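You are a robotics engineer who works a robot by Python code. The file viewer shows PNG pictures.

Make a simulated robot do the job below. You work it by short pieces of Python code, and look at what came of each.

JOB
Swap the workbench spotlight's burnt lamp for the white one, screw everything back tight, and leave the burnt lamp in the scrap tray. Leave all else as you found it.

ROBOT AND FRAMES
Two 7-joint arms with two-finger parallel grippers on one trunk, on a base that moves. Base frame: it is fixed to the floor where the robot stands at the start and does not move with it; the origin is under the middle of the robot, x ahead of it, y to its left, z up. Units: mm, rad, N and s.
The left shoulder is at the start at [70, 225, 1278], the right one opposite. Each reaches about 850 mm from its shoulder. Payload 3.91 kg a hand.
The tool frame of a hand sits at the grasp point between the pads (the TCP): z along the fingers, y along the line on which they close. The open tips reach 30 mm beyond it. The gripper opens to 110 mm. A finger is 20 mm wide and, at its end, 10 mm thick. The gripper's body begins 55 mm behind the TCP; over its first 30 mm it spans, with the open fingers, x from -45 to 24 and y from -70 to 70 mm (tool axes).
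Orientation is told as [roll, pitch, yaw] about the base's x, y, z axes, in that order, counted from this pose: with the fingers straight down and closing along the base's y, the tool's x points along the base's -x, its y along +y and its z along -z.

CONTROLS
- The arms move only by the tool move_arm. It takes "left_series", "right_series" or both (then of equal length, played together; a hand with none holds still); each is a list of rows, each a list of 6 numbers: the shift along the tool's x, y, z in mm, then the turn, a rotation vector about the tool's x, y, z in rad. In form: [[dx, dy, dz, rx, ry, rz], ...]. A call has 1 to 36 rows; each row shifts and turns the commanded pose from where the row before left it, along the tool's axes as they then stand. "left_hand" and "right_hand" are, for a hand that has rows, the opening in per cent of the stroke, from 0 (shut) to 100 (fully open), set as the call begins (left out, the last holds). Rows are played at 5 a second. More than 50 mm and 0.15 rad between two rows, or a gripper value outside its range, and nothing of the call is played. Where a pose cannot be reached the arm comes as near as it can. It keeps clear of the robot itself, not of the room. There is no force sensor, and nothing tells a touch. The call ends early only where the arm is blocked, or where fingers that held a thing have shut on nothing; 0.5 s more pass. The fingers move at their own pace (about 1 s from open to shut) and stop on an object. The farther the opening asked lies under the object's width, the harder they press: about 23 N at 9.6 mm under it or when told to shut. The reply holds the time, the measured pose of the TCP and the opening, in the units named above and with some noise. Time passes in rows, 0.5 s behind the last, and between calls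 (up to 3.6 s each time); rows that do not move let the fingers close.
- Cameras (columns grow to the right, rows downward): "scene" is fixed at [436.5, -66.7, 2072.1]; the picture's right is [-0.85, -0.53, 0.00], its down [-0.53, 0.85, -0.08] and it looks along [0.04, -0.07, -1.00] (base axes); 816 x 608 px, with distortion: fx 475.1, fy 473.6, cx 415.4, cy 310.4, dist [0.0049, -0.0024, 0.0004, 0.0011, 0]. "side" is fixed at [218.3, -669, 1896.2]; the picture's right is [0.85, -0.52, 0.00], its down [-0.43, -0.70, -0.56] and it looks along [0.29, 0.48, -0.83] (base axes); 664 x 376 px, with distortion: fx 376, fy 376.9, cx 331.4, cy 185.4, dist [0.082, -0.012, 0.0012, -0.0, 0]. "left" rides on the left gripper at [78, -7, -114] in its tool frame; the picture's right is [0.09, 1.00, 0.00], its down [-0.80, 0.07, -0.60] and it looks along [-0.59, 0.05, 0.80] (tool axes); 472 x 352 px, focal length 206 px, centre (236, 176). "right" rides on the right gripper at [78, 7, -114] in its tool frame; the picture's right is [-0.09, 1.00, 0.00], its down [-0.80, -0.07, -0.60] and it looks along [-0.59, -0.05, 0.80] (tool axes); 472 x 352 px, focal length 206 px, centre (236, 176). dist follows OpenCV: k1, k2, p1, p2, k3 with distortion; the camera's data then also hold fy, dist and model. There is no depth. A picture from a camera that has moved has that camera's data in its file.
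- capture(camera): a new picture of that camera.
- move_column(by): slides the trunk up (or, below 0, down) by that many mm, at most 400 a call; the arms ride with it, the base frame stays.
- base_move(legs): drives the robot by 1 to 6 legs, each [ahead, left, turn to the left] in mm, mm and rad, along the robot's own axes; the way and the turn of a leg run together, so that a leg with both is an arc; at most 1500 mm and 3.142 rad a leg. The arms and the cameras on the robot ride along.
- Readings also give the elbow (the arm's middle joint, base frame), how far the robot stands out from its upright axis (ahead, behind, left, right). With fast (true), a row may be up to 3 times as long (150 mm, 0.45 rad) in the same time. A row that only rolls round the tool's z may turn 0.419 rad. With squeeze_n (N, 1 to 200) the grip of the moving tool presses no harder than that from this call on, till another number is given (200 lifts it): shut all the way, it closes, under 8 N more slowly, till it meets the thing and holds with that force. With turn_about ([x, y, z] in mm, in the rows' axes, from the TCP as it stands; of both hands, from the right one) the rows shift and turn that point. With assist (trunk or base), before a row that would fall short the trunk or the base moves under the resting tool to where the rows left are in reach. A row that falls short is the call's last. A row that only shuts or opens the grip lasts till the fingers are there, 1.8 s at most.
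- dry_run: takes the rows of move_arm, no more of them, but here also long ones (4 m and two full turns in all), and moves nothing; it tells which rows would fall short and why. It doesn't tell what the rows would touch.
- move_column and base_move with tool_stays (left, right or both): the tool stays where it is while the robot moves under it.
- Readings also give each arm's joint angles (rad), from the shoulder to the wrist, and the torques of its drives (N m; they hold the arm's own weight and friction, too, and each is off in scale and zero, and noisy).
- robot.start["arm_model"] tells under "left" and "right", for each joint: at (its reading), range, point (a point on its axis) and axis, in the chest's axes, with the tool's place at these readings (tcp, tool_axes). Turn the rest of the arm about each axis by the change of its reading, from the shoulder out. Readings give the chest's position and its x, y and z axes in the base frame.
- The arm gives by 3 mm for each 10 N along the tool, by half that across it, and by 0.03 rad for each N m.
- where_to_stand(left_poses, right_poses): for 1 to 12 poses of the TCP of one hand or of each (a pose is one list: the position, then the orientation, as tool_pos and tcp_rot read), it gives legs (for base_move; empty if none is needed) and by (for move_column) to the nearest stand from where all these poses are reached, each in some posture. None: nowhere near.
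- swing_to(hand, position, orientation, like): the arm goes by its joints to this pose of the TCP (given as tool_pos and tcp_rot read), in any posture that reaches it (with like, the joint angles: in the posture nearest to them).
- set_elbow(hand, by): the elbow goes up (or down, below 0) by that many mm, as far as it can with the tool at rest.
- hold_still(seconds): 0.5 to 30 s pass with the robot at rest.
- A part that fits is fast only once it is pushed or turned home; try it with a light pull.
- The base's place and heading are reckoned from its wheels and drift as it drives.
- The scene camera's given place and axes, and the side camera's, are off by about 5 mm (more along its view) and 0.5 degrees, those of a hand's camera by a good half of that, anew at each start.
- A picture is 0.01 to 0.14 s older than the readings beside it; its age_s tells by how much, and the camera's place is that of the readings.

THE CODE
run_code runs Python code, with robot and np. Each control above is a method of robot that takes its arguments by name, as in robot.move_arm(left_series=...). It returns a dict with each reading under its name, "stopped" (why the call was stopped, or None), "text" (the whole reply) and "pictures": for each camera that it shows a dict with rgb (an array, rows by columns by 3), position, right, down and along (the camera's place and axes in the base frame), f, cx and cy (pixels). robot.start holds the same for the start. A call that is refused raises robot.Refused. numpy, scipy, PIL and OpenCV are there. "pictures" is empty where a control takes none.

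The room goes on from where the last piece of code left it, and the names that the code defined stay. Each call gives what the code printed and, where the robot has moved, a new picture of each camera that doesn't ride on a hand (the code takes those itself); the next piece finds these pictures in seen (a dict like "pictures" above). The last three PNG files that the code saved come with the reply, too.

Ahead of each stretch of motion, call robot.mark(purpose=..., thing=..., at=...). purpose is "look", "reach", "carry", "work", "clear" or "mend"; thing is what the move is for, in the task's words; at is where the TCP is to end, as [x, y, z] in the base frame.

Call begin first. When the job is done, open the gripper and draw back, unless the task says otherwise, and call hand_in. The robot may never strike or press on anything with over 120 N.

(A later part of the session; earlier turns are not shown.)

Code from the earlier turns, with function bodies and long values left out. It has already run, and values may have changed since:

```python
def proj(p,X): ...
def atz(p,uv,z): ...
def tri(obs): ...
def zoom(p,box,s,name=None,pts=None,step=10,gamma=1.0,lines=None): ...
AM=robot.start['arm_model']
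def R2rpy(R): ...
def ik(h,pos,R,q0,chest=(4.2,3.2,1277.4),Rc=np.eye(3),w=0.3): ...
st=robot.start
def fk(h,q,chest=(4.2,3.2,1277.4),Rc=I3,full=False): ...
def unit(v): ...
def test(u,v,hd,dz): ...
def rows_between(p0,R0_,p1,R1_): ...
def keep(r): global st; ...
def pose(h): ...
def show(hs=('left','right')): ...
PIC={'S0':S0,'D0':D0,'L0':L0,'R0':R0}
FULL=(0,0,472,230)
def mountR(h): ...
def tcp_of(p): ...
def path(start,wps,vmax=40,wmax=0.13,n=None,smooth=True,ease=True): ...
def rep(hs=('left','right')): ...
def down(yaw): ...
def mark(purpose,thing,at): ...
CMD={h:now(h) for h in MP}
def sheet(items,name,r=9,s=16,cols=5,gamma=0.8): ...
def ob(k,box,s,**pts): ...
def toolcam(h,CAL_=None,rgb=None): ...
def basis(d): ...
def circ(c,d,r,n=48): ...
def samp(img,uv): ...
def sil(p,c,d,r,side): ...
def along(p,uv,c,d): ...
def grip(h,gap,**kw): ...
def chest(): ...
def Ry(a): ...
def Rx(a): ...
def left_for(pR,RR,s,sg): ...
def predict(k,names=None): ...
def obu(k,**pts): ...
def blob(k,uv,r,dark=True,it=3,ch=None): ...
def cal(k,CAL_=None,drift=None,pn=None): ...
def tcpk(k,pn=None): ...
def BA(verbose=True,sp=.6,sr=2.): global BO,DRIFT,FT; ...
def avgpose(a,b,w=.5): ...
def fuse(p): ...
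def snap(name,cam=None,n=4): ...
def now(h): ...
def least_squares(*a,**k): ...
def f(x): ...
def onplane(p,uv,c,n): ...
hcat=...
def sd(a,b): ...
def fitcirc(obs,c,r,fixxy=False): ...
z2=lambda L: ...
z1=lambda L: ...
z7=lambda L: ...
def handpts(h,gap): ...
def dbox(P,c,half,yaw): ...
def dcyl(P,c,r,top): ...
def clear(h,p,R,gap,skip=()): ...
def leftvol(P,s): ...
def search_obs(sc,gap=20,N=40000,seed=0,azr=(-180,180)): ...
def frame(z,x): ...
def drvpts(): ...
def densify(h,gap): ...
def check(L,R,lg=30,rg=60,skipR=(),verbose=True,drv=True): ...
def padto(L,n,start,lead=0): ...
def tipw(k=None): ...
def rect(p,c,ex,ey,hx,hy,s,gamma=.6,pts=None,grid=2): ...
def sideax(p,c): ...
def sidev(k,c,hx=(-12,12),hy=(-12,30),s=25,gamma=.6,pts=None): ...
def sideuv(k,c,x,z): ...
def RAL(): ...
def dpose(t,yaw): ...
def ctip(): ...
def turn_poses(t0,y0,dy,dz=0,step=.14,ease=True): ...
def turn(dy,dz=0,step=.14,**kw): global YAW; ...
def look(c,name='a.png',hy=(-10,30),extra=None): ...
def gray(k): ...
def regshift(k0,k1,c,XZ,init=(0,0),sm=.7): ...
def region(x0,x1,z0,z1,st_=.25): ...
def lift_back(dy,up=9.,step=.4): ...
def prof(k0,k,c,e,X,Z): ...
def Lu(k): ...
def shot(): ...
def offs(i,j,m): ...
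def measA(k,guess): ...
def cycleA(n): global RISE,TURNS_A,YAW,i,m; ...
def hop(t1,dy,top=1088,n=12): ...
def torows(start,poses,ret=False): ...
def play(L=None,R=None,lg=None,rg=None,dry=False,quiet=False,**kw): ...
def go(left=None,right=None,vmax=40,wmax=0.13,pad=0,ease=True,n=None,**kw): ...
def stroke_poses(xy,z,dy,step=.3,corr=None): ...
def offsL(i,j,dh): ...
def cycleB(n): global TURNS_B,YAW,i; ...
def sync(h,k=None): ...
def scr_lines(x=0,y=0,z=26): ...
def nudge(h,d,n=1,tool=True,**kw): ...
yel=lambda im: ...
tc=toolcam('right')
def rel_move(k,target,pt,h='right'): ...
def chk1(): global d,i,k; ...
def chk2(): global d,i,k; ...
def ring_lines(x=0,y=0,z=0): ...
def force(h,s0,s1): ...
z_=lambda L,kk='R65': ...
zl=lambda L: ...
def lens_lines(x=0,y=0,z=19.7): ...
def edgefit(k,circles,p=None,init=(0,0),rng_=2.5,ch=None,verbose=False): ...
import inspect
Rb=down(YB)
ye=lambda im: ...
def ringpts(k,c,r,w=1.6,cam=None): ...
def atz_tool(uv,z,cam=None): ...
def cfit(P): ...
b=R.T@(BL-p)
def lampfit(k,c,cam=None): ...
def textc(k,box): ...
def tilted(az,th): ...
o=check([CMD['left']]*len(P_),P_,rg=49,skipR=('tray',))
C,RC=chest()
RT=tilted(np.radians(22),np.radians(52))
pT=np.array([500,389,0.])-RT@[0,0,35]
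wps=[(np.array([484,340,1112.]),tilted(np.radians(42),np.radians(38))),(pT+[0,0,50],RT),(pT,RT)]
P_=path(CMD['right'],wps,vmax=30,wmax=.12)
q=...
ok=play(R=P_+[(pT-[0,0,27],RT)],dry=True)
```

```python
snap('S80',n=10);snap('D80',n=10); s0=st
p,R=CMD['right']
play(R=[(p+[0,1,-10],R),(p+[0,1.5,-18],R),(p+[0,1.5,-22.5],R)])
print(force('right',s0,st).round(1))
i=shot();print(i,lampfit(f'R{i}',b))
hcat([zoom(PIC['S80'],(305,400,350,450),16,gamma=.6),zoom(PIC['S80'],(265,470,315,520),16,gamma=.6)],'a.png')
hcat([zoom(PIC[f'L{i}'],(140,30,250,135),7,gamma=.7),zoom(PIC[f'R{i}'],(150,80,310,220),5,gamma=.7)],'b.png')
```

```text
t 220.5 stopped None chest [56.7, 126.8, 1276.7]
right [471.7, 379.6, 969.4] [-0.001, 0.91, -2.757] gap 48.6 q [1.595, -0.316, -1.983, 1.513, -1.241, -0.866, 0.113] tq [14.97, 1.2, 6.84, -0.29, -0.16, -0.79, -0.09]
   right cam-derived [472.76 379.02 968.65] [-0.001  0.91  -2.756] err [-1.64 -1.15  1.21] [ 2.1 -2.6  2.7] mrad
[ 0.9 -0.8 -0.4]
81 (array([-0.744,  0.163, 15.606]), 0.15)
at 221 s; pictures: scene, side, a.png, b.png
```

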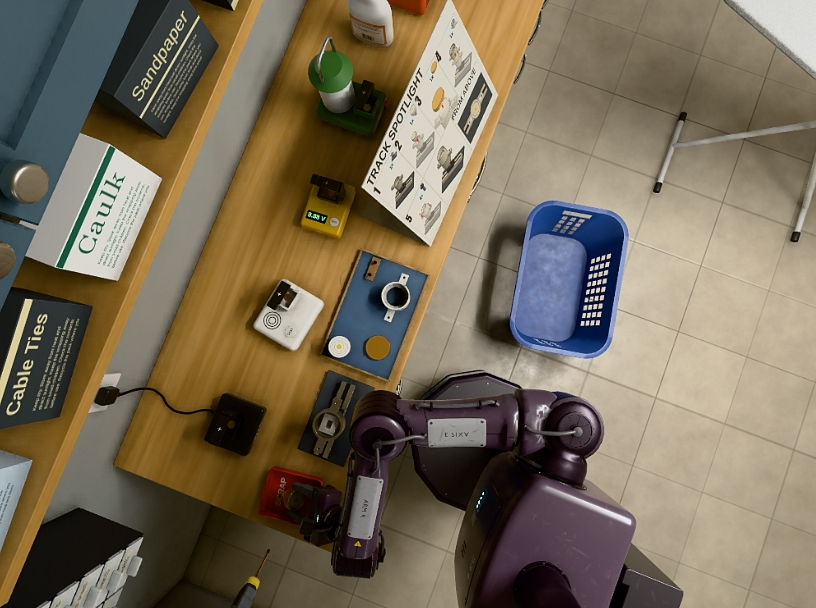

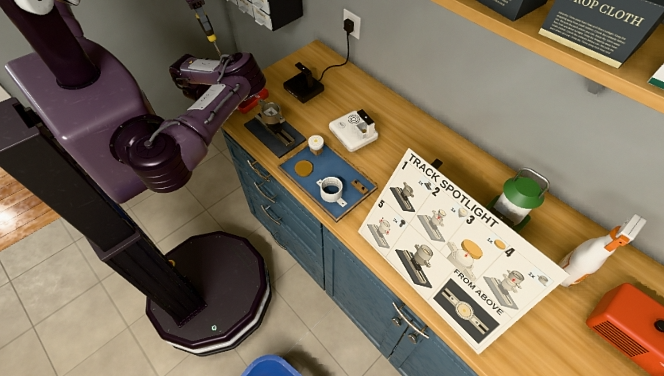

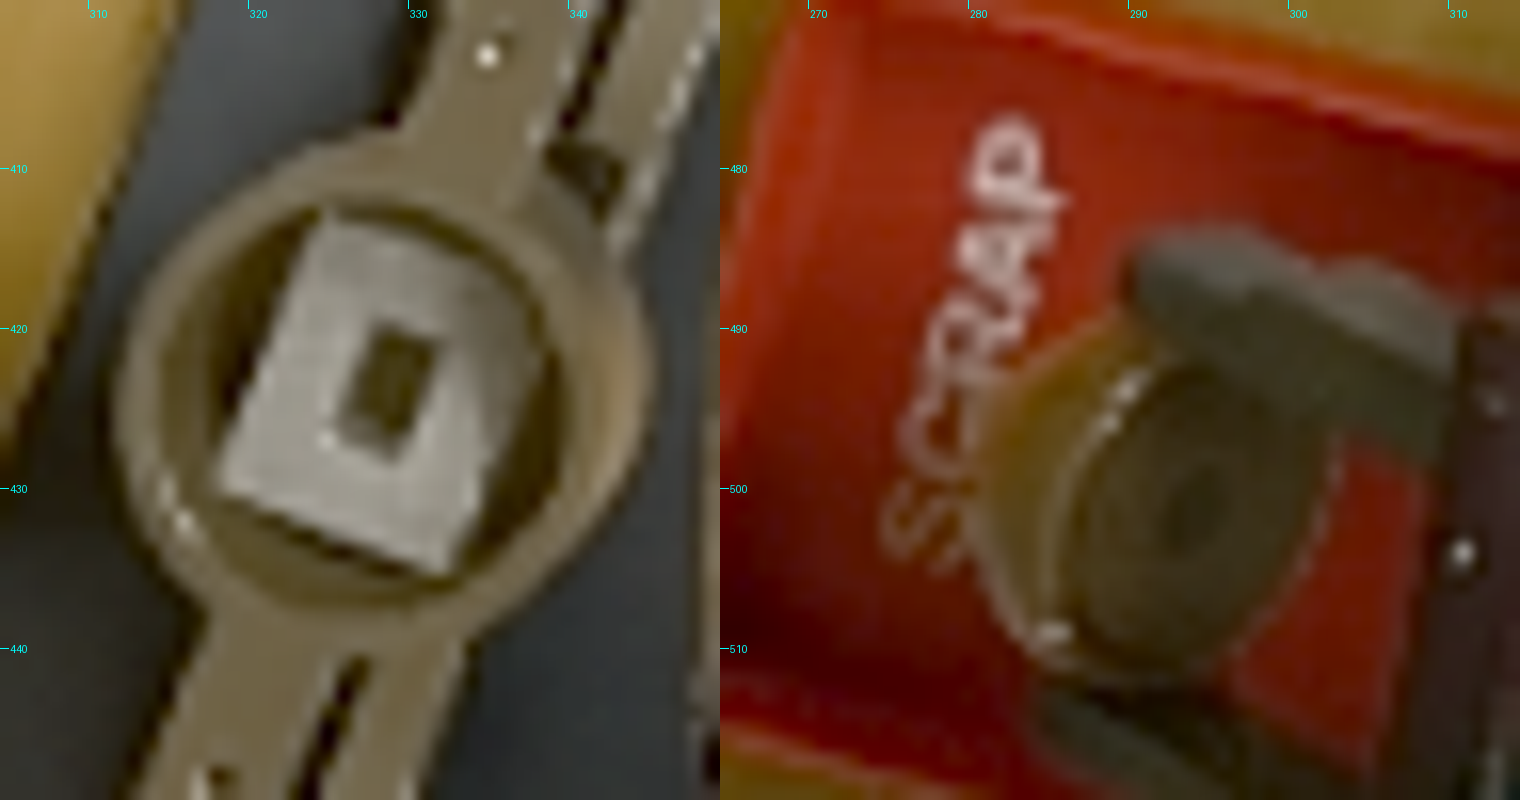

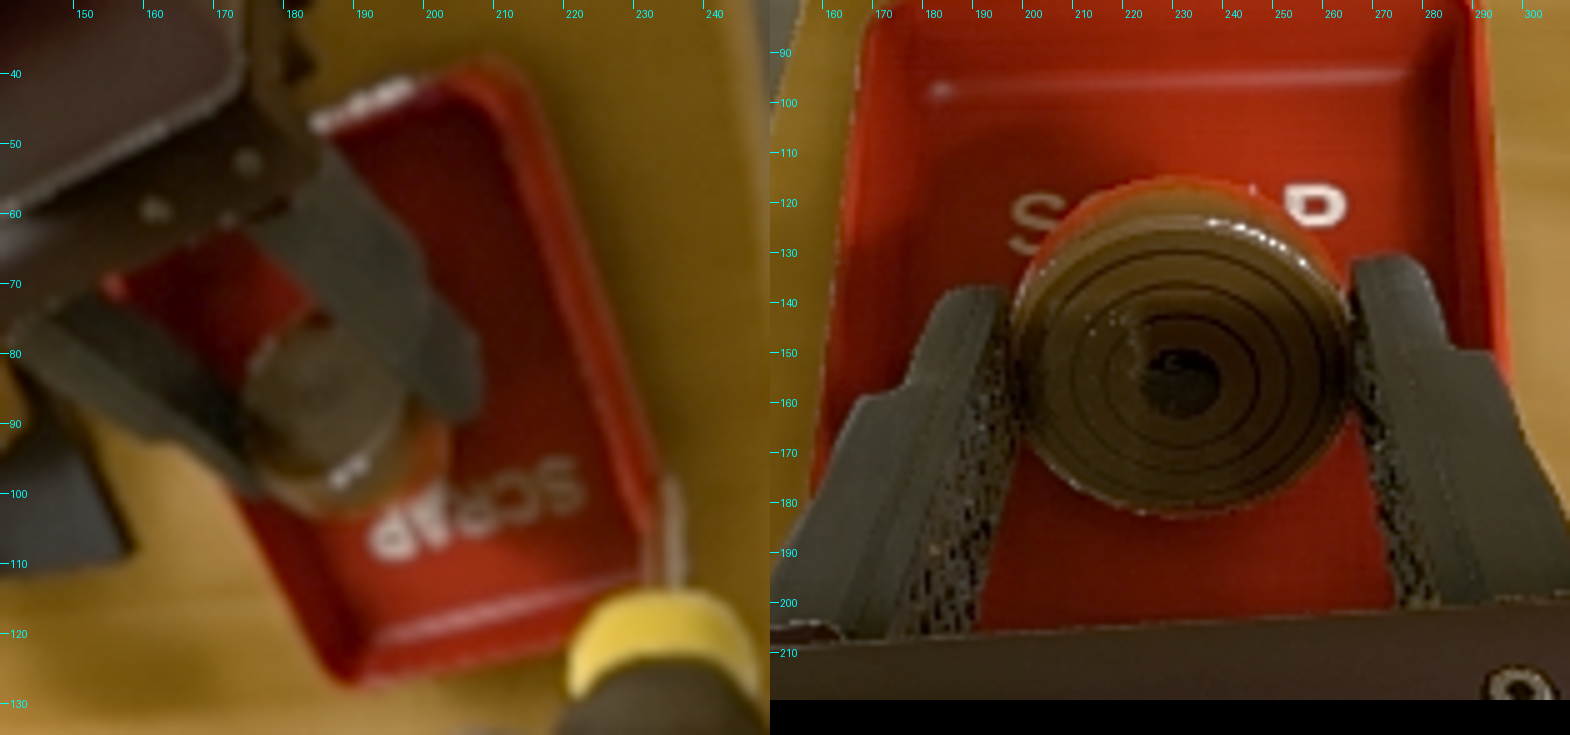

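```python
bl=lambda im:im[...,2]
o=[(cal('R81'),blob('R81',(259.3,120.5),3.2,True,ch=bl)),(cal('S80'),blob('S80',(282.7,479.3),1.4,True,ch=bl)),(cal('L81'),blob('L81',(195,106.5),1.5,True,ch=bl))]
print([u for _,u in o],tri(o))
p,R=tcpk('R81')
for pt in ([-10,0,58],[-10,0,62],[-25,0,33],[-25,0,36]): print(pt,(p+R@pt).round(1))
# stem overlay on D79/L79
p,R=tcpk('R79')
def stem(p,R,cam,z0=50,z1=60,a=8.5,b_=5,c=(-.75,.18)):
    Ls=[]
    for z in (z0,z1): Ls.append(proj(cam,np.array([p+R@[c[0]+sx*a,c[1]+sy*b_,z] for sx,sy in ((1,1),(1,-1),(-1,-1),(-1,1),(1,1))])))
    for z,r in ((15.7,24.3),(33,24.3)): Ls.append(proj(cam,circ(p+R@[c[0],c[1],z],R[:,2],r)))
    return Ls
hcat([zoom(PIC['D79'],(250,82,290,122),18,gamma=.8,lines=stem(p,R,cal('D79'))),zoom(PIC['L79'],(0,100,60,160),12,gamma=.8,lines=stem(p,R,cal('L79')))],'a.png')
```

```text
[array([258.617, 120.64 ]), array([282.493, 479.655]), array([194.255, 106.719])] (array([538.427, 378.415, 921.192]), [array([ 1. , -1.1]), array([0.3, 0.1]), array([ 0.4, -0.2])])
[-10, 0, 58] [509.5 394.  925.2]
[-10, 0, 62] [512.4 395.2 922.7]
[-25, 0, 33] [482.7 383.1 928.7]
[-25, 0, 36] [484.9 384.  926.8]
at 221 s; pictures: a.png
```

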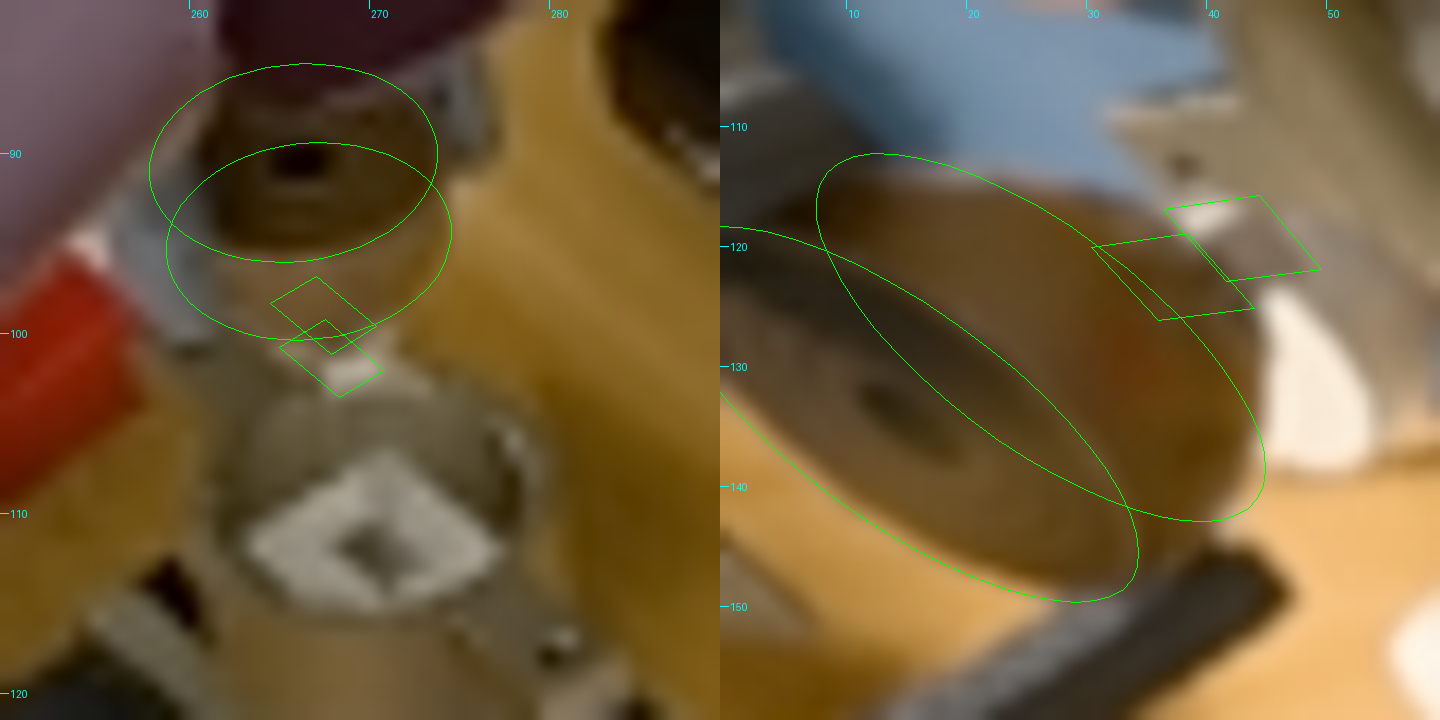

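```python
nudge('right',(0,0,-3.3),tool=False)
print(force('right',s0,st).round(1))
mark('clear','burnt lamp',CMD['right'][0]+[-15,-6,60])
grip('right',64)
i=shot();snap(f'S{i}');print(i)
hcat([zoom(PIC[f'L{i}'],(140,30,250,135),7,gamma=.7),zoom(PIC[f'R{i}'],(150,80,310,220),5,gamma=.7)],'b.png')
zoom(PIC['R71'],(300,40,460,170),7,'a.png',gamma=.6)
zoom(PIC['R73'],(300,40,472,190),7,'c.png',gamma=.6)
```

```text
t 221.1 stopped None chest [56.8, 126.8, 1276.5]
right [472.8, 378.5, 964.9] [-0.001, 0.912, -2.755] gap 48.6 q [1.567, -0.305, -1.972, 1.506, -1.239, -0.892, 0.089] tq [16.06, 0.74, 7.87, -0.58, -0.14, -0.58, 0.05]
   right cam-derived [472.85 378.65 965.18] [-0.002  0.912 -2.756] err [-1.52 -1.52  1.01] [ 3.1 -3.8  3.5] mrad
[ 1.9 -0.6 -1.2]
t 221.9 stopped None chest [56.5, 126.8, 1276.6]
right [473.6, 379.5, 964.0] [0.0, 0.91, -2.755] gap 63.4 q [1.569, -0.307, -1.972, 1.503, -1.237, -0.888, 0.086] tq [15.41, 1.14, 7.54, -0.61, -0.11, -0.56, 0.02]
   right cam-derived [473.84 379.56 964.27] [-0.001  0.911 -2.755] err [-0.54 -0.61  0.11] [ 1.8 -3.2  3. ] mrad
82
at 222 s; pictures: scene, side, b.png, a.png, c.png
```

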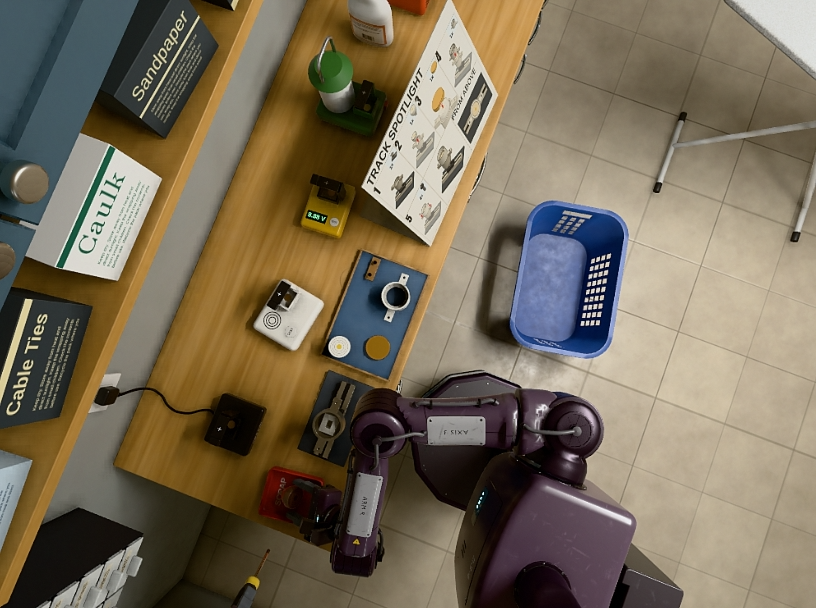

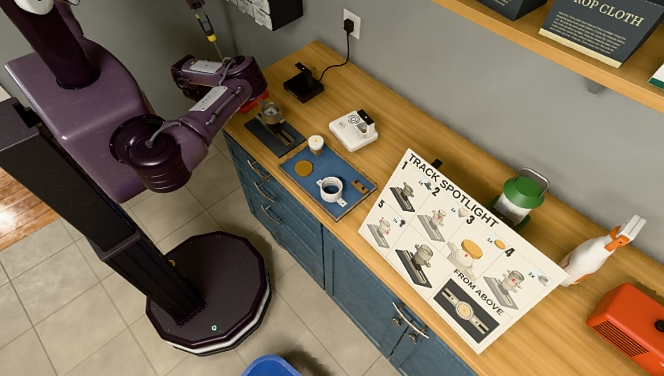

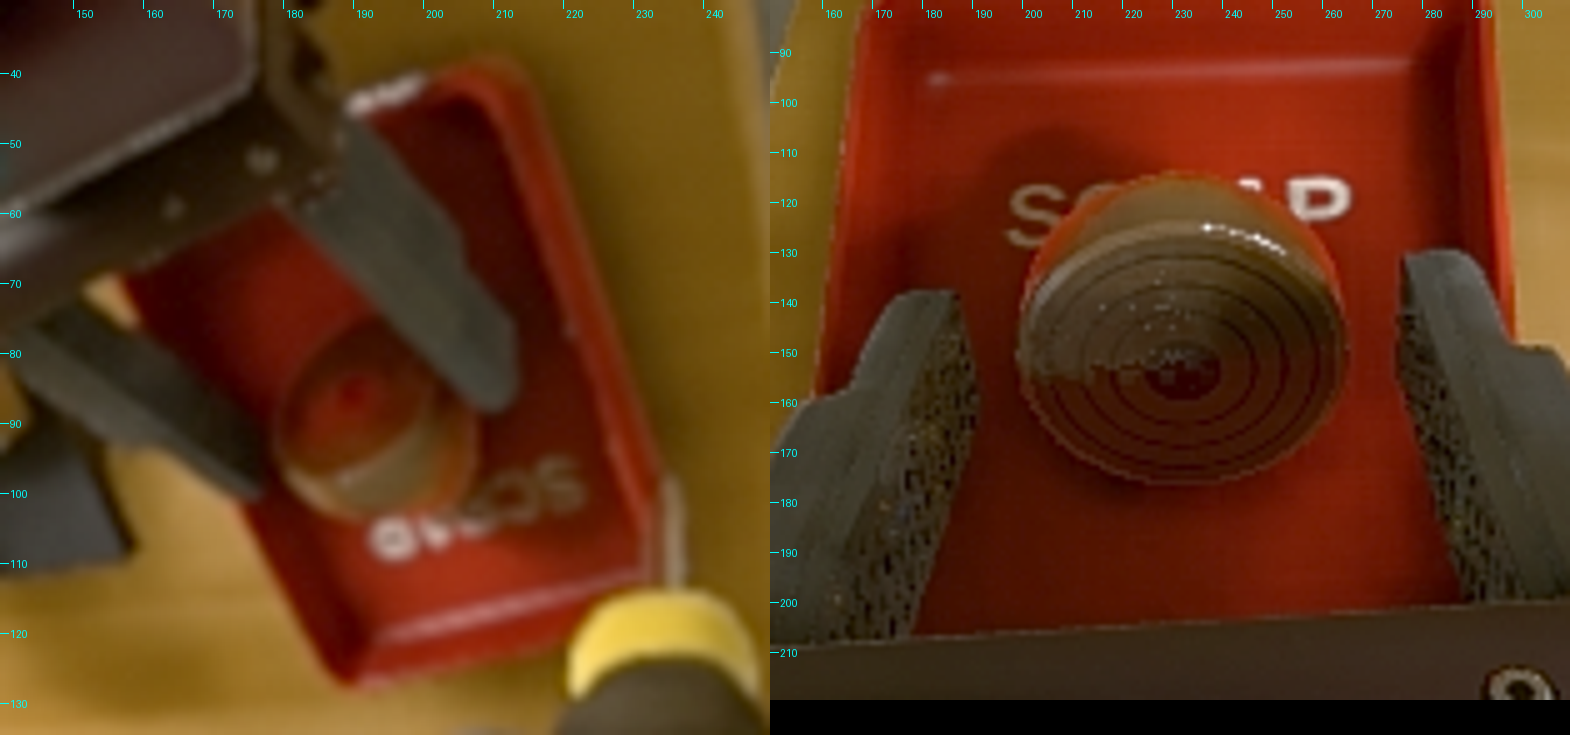

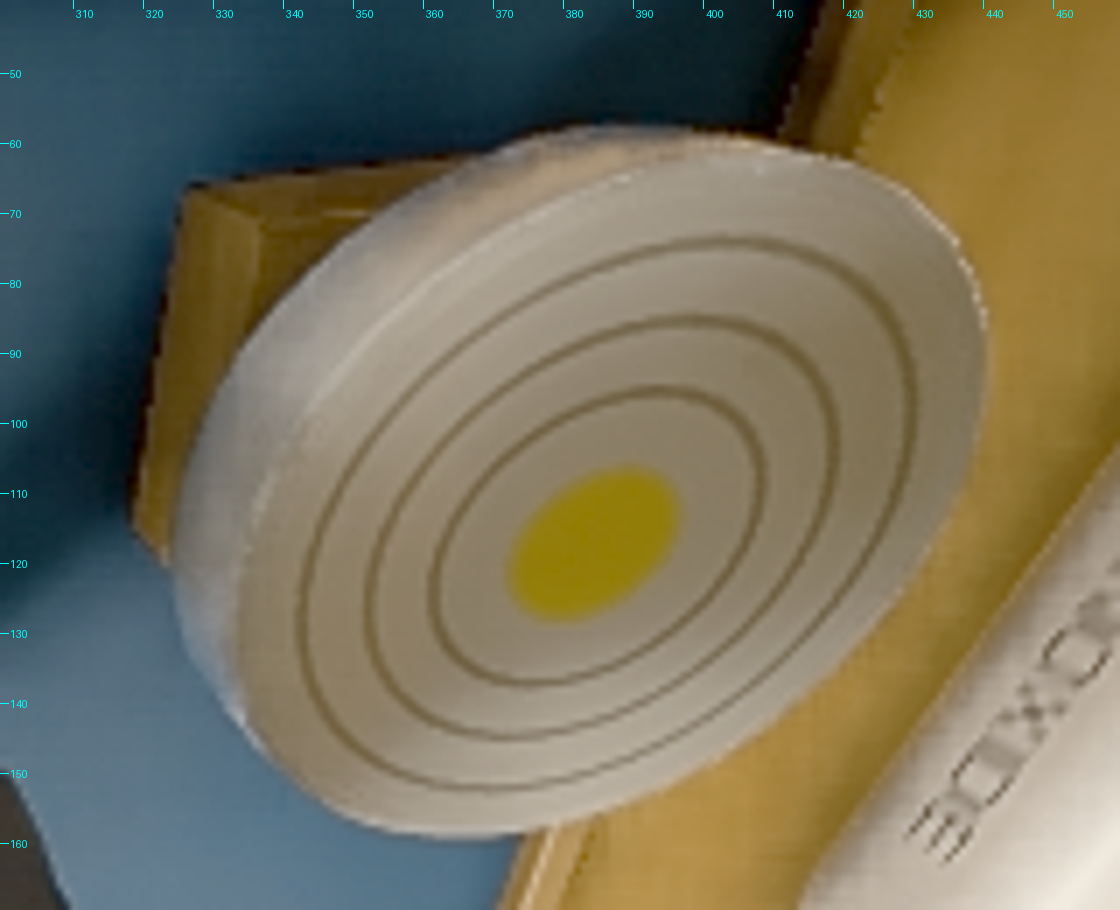

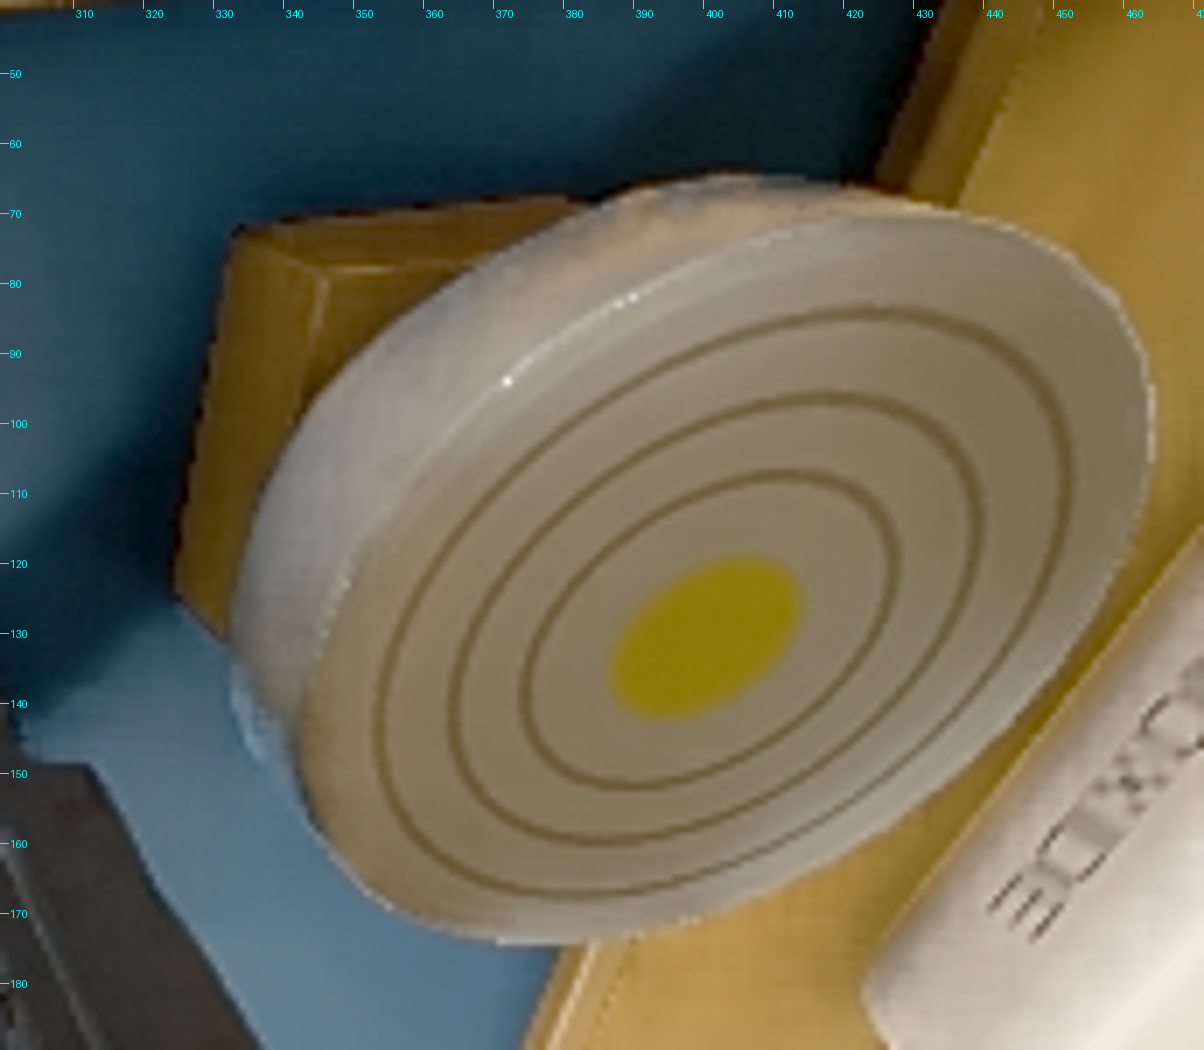

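```python
c=[atz(cal('R73'),np.array(u),922.6) for u in [(332.7,72.3),(324.3,124),(379.5,67.3)]]
print(np.round(c,1),np.linalg.norm(c[1]-c[0]),np.linalg.norm(c[2]-c[0]),np.arctan2(*(c[0]-c[1])[1::-1])-np.pi/2,np.arctan2(*(c[2]-c[0])[1::-1]),(c[1]+c[2])/2)
c=[atz(cal('R71'),np.array(u),922.6) for u in [(326,66.5),(318.3,114.5),(363,62)]]
print(np.round(c,1),np.linalg.norm(c[1]-c[0]),np.arctan2(*(c[0]-c[1])[1::-1])-np.pi/2,np.arctan2(*(c[2]-c[0])[1::-1]))
# mat rim direction
a,b_=[atz(cal('R71'),np.array(u),927) for u in [(133,45),(440.5,11.7)]]; print('mat',np.arctan2(*(b_-a)[1::-1]))
c=[atz(cal('S80'),np.array(u),1014) for u in [(324.7,412.5),(318,429.8),(332.2,435.3),(328,419.3),(332,420.8),(329.3,428.4),(325.2,426.8)]]
print(np.round(c,1),np.linalg.norm(c[1]-c[0]),np.linalg.norm(c[2]-c[1]),np.linalg.norm(c[3]-c[4]),np.linalg.norm(c[4]-c[5]),np.mean(c[3:],0))
print(tri([(cal('S80'),np.array((318,429.8))),(cal('R79'),np.array((249.5,89.7))),(cal('D79'),np.array((271,106.3)))]))
print(tri([(cal('S80'),np.array((324.7,412.5))),(cal('L79'),np.array((66,117.3))),(cal('D79'),np.array((277.7,112)))]))
ims=[]
for k in PIC:
    if k[0] in 'RL':
        try:
            q=cal(k); X=np.array([591.7,39.3,945.]); d=X-q['position']
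            if d@q['along']>0:
                uv=proj(q,X)[0]; el=np.degrees(np.arcsin(-d[2]/np.linalg.norm(d)))
                if 10<uv[0]<462 and 10<uv[1]<200 and el<48: print(k,uv.round(),round(el),round(np.linalg.norm(d)),end=' | ')
        except Exception as e: pass
```

```text
[[575.1  52.6 922.6]
 [582.4  20.  922.6]
 [602.   58.6 922.6]] 33.36448334757354 27.638830491537355 0.22070265348990858 0.21838917695171872 [592.203  39.283 922.6  ]
[[575.8  52.5 922.6]
 [582.3  20.6 922.6]
 [598.9  57.9 922.6]] 32.59066590465564 0.19993183549746485 0.22954722456983492
mat 0.2074021115107787
[[ 532.6  173.2 1014. ]
 [ 524.5  212.3 1014. ]
 [ 491.9  205.4 1014. ]
 [ 518.5  181.6 1014. ]
 [ 509.4  179.6 1014. ]
 [ 505.3  196.4 1014. ]
 [ 514.8  198.4 1014. ]] 39.8898202770851 33.31131120410199 9.36273735557221 17.32771170530259 [ 511.992  188.982 1014.   ]
(array([ 525.116,  213.099, 1013.467]), [array([-0.4,  0.1]), array([0.1, 0.6]), array([-0.2,  0.2])])
(array([ 532.212,  174.859, 1015.214]), [array([-0.4,  0.8]), array([-0.6,  0.2]), array([0.3, 0.5])])
L0 [103. 183.] 41 538 | R0 [259. 199.] 46 420 | R1 [136. 175.] 46 422 | L39 [ 53. 122.] 32 641 | L40 [ 53. 122.] 32 641 | L41 [ 53. 122.] 32 641 | L42 [ 53. 122.] 32 641 | L43 [ 53. 122.] 32 642 | L44 [ 52. 122.] 32 641 | L45 [ 53. 122.] 32 642 | L46 [ 53. 122.] 32 642 | L47 [ 53. 122.] 32 642 | L48 [ 53. 122.] 32 642 | L49 [ 53. 122.] 32 641 | L50 [ 53. 122.] 32 641 | L51 [ 53. 122.] 32 641 | L52 [ 53. 122.] 32 641 | L53 [ 53. 122.] 32 640 | L54 [ 53. 122.] 32 640 | L55 [ 53. 122.] 32 640 | L56 [ 53. 122.] 32 640 | L57 [ 52. 123.] 32 641 | L58 [ 53. 123.] 32 641 | L59 [ 52. 123.] 32 641 | L60 [ 53. 123.] 32 641 | L61 [ 53. 123.] 32 641 | L62 [ 52. 122.] 32 640 | L63 [ 53. 122.] 32 640 | L64 [ 52. 122.] 32 640 | R65 [270.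 194.] 47 355 | L65 [ 53. 122.] 32 641 | L66 [ 53. 122.] 32 641 | L67 [ 53. 122.] 32 641 | L68 [ 53. 122.] 32 641 | L69 [ 53. 122.] 32 641 | L70 [ 53. 122.] 32 641 | L71 [ 53. 122.] 32 641 | L72 [ 53. 122.] 32 641 | L73 [ 53. 122.] 32 642 | L74 [ 53. 122.] 32 641 | L75 [ 53. 122.] 32 641 | L76 [ 53. 122.] 32 641 | L77 [ 53. 122.] 32 641 | L78 [ 53. 122.] 32 641 | L79 [ 53. 122.] 32 641 | L80 [ 53. 122.] 32 641 | L81 [ 53. 122.] 32 641 | L82 [ 53. 122.] 32 641 |
at 222 s; pictures: none, as the robot has not moved
```

```python
WL=np.array([591.8,39.3,975.])
p0,R0=CMD['right']
wps=[(p0+[-8,-3,70],R0),(np.array([488,320,1105.]),tilted(np.radians(45),np.radians(34))),(np.array([560,130,1095.]),tilted(np.radians(92),np.radians(5))),(np.array([592,39.8,1045.]),Rb),(np.array([592,39.8,1003.]),Rb)]
P_=path(CMD['right'],wps,vmax=32,wmax=.12)
o=check([CMD['left']]*len(P_),P_,rg=64,skipR=('tray',))
print([p.round().tolist() for p,R in P_])
ok=play(R=P_+[(np.array([592,39.8,990.]),Rb)],dry=True)
```

```text
hand-hand [93, 90, 86, 82, 82, 82, 86, 96, 109, 124, 138, 154, 170, 186, 203, 222, 244, 267, 292, 311, 318, 321]
driver-right [63, 55, 49, 59, 74, 90, 105, 121, 146, 172, 199, 212, 226, 240, 254, 269, 288, 308, 328, 341, 341, 341]
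driver-room [75, 75, 75, 75, 75, 75, 75, 75, 75, 75, 75, 75, 75, 75, 75, 75, 75, 75, 75, 75, 75, 75]
left-room [210, 210, 210, 210, 210, 210, 210, 210, 210, 210, 210, 210, 210, 210, 210, 210, 210, 210, 210, 210, 210, 210]
right-room [21, 44, 62, 59, 53, 42, 44, 54, 45, 32, 22, 14, -6, -7, -4, 11, 22, 41, 48, 29, 10, 7]
[[473.0, 380.0, 975.0], [471.0, 379.0, 997.0], [468.0, 376.0, 1026.0], [470.0, 367.0, 1046.0], [475.0, 355.0, 1062.0], [480.0, 342.0, 1078.0], [485.0, 329.0, 1094.0], [491.0, 313.0, 1103.0], [499.0, 291.0, 1103.0], [508.0, 268.0, 1102.0], [516.0, 246.0, 1101.0], [525.0, 223.0, 1100.0], [533.0, 201.0, 1099.0], [542.0, 178.0, 1098.0], [550.0, 156.0, 1096.0], [559.0, 133.0, 1093.0], [568.0, 108.0, 1083.0], [577.0, 83.0, 1069.0], [586.0, 58.0, 1055.0], [591.0, 42.0, 1035.0], [592.0, 40.0, 1014.0], [592.0, 40.0, 1003.0]]
23 every row is in reach
at 222 s; pictures: scene, side
```

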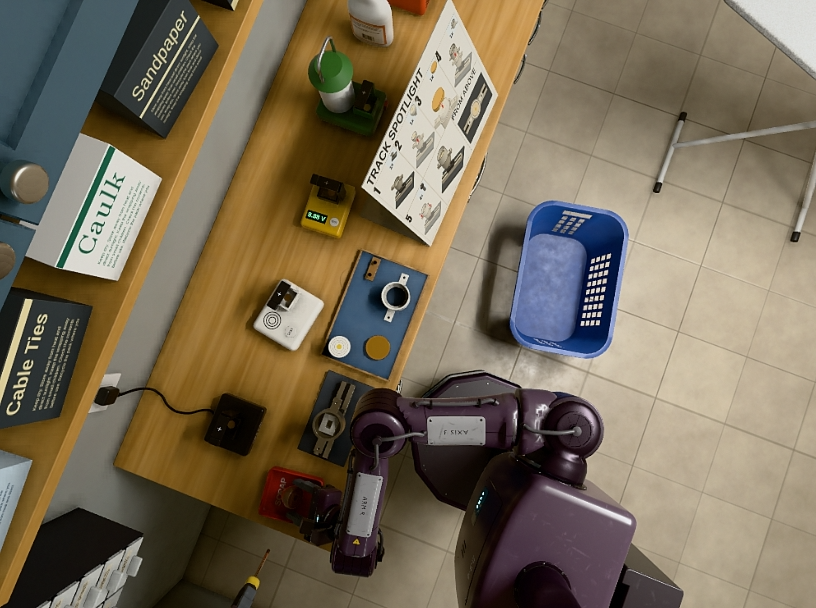

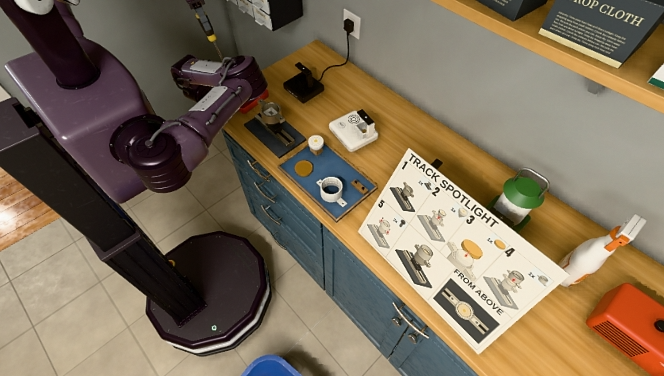

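```python
mark('reach','white lamp',(591.8,39.3,991))
play(R=P_)
i=shot();print(i)
p,R=tcpk(f'R{i}'); b=R.T@(WL-p); w_,e=lampfit(f'R{i}',b); print(b,w_,e)
zoom(PIC[f'R{i}'],(150,50,320,210),6,'a.png',lines=[proj(tc,circ(w_,[0,0,1],24.3))])
zoom(PIC[f'L{i}'],(140,30,250,135),7,'b.png',gamma=.7)
```

```text
t 227.4 stopped None chest [57.7, 125.0, 1278.6]
right [592.3, 40.2, 1004.6] [0.0, 0.001, -1.375] gap 63.4 q [1.981, 0.581, -2.185, 1.672, -1.155, 0.298, -2.091] tq [18.06, -0.87, 7.44, -2.25, 0.12, 0.18, -0.01]
   right cam-derived [ 592.74   40.14 1004.18] [ 0.001  0.001 -1.375] err [0.71 0.36 1.21] [ 1.8 -0.5 -0. ] mrad
83
[-0.675 -1.117 29.182] [-0.819 -0.457 29.537] 0.09
at 227 s; pictures: scene, side, a.png, b.png
```

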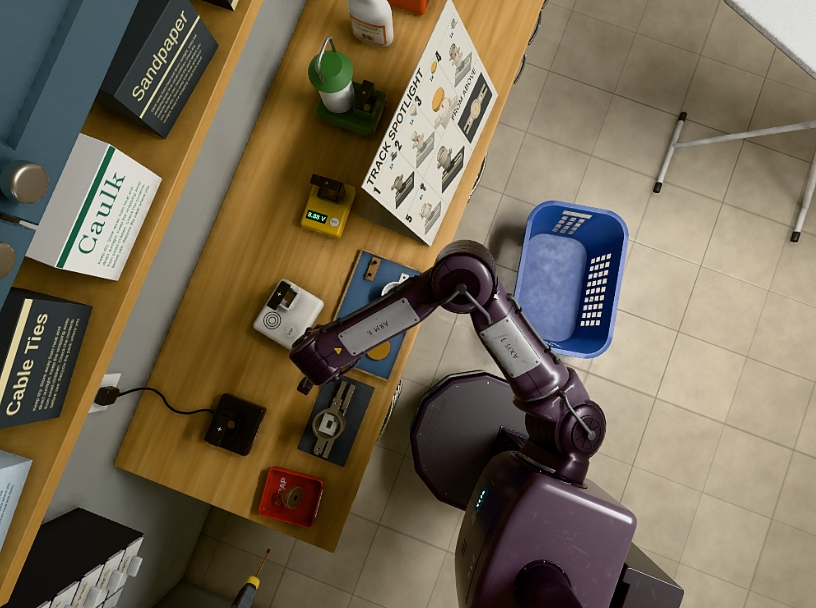

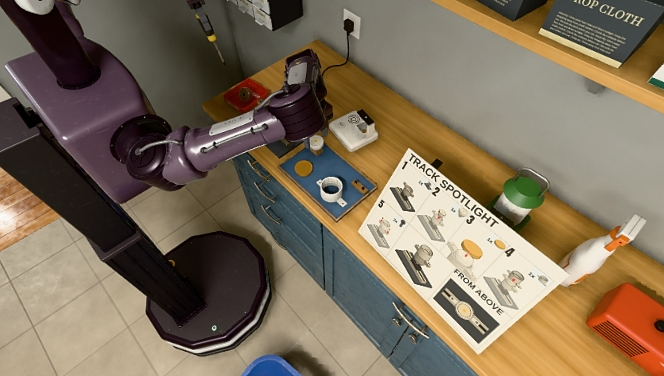

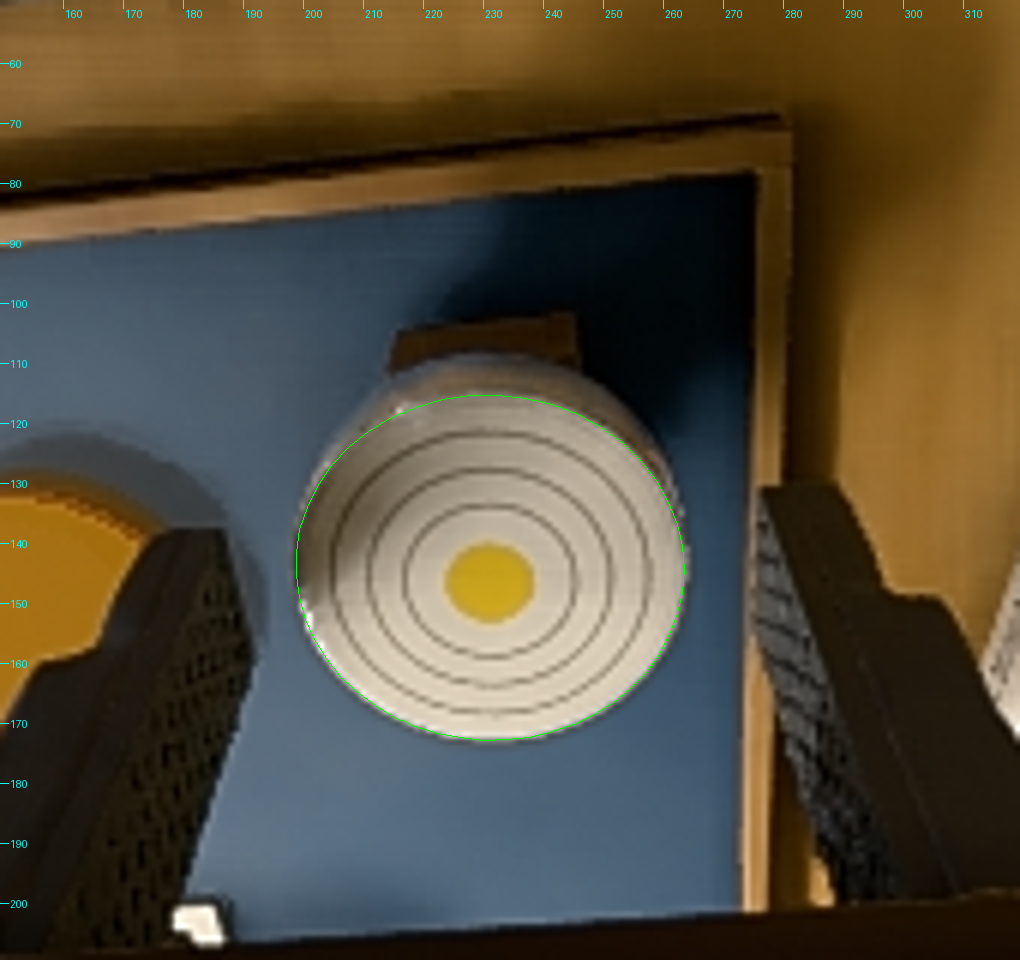

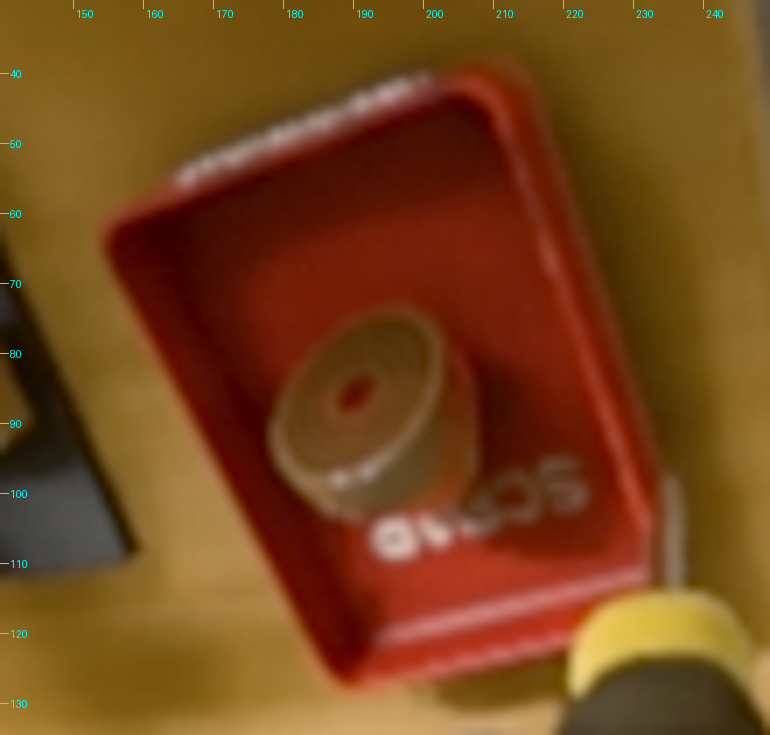

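```python
nudge('right',(-0.3,-0.2,13.4),n=2)
i=shot(); w_,e=lampfit(f'R{i}',(-.5,0,16)); print(i,w_,e)
if abs(w_[1]-.2)<1.3 and abs(w_[0])<2 and abs(w_[2]-15.7)<1.5:
    grip('right',0,squeeze_n=22)
    i=shot(); GRIP_W=f'R{i}'; w_,e=lampfit(f'R{i}',w_); print(i,w_,e)
hcat([zoom(PIC[k],(170,80,300,210),5) for k in (f'R{i-1}',f'R{i}')],'a.png')
```

```text
t 228.1 stopped None chest [57.9, 125.0, 1278.6]
right [591.9, 39.8, 989.1] [0.0, -0.001, -1.375] gap 63.4 q [1.953, 0.579, -2.194, 1.669, -1.134, 0.274, -2.091] tq [18.65, -0.18, 8.07, -1.71, 0.13, 0.2, -0.04]
   right cam-derived [591.8   39.28 989.64] [-0.001 -0.    -1.375] err [-0.1  -0.16  0.07] [-0.1  1.  -0. ] mrad
84 [-0.666  0.265 16.136] 0.08
t 229.5 stopped None chest [57.7, 125.0, 1278.6]
right [591.4, 40.1, 990.5] [0.004, 0.001, -1.377] gap 48.3 q [1.953, 0.581, -2.192, 1.672, -1.133, 0.269, -2.087] tq [18.13, -0.58, 7.49, -1.82, -0.01, 0.27, -0.09]
   right cam-derived [591.25  40.28 990.31] [ 0.004  0.002 -1.377] err [-0.65  0.84  0.73] [ 2.6 -3.  -1.8] mrad
85 [-0.976  0.134 15.078] 0.08
at 230 s; pictures: scene, side, a.png
```

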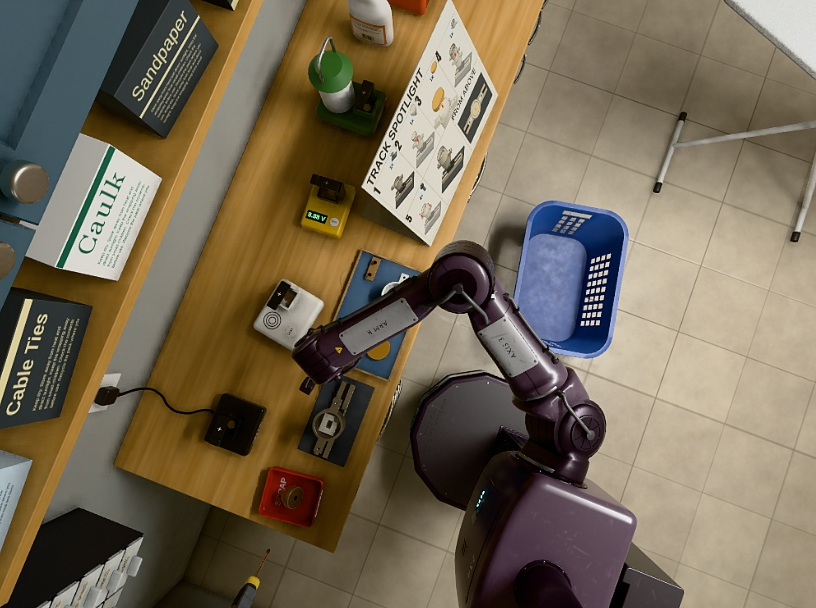

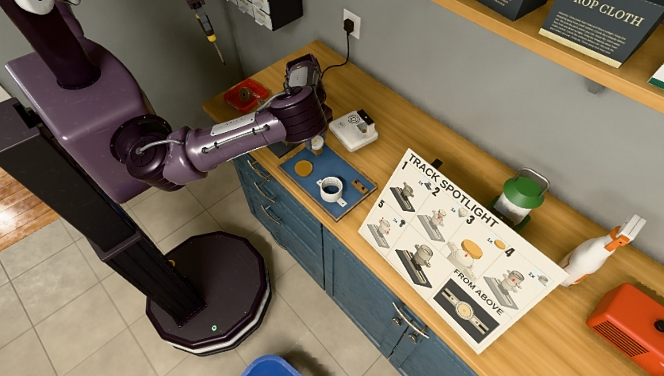

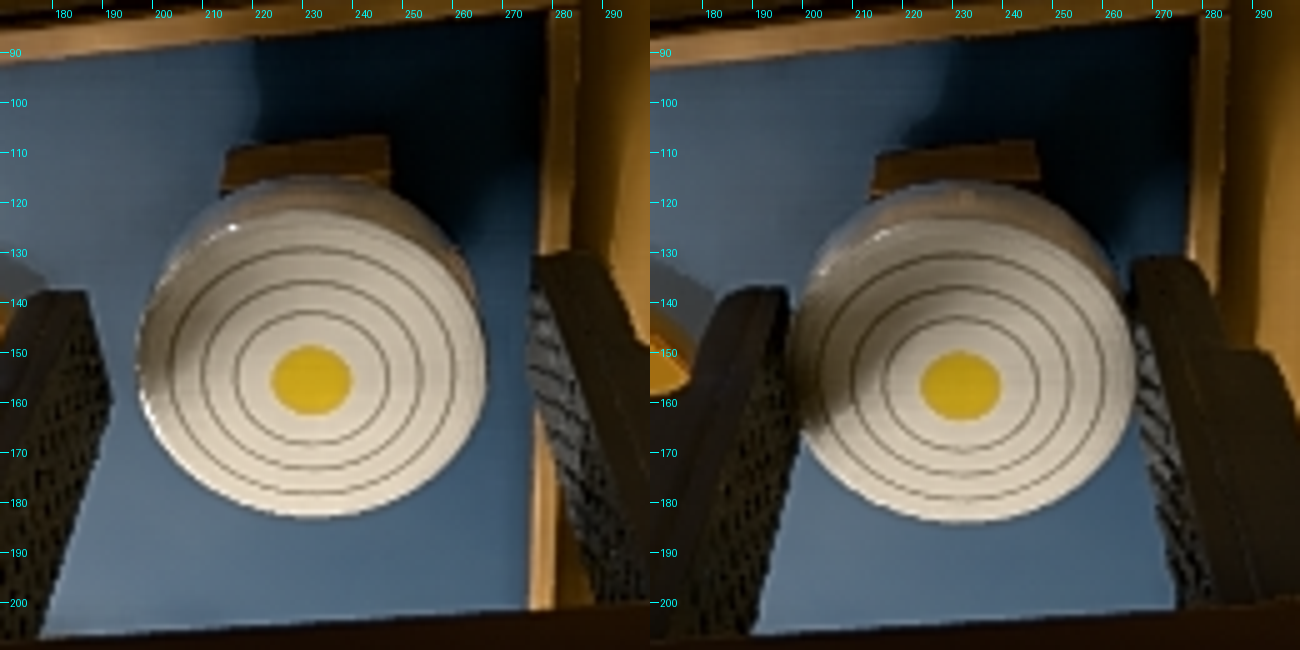

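```python
mark('carry','white lamp',(512.4,189.7,1061))
s0=st;p,R=CMD['right']; play(R=[(p+[0,0,z],R) for z in (3,9,19,34,52,66)])
i=shot();snap(f'D{i}'); w2,e=lampfit(f'R{i}',w_); print(i,w2,e,force('right',s0,st).round(1))
zoom(PIC[f'R{i}'],(170,60,300,200),7,'a.png',gamma=.7)
hcat([zoom(PIC[f'L{i}'],(0,100,70,160),11,gamma=.8),zoom(PIC[f'D{i}'],(290,105,340,165),12)],'b.png')
```

```text
t 231.3 stopped None chest [57.7, 125.0, 1278.6]
right [591.5, 39.7, 1055.7] [0.004, 0.001, -1.377] gap 48.3 q [2.075, 0.602, -2.142, 1.695, -1.248, 0.368, -2.103] tq [17.7, -0.94, 7.34, -2.76, 0.08, 0.11, -0.09]
   right cam-derived [ 591.53   39.67 1055.77] [ 0.004  0.001 -1.377] err [-0.35  0.2   0.2 ] [ 2.5 -3.5 -1.5] mrad
86 [-0.973  0.136 15.073] 0.08 [-1.2 -0.1  0.9]
at 231 s; pictures: scene, side, a.png, b.png
```

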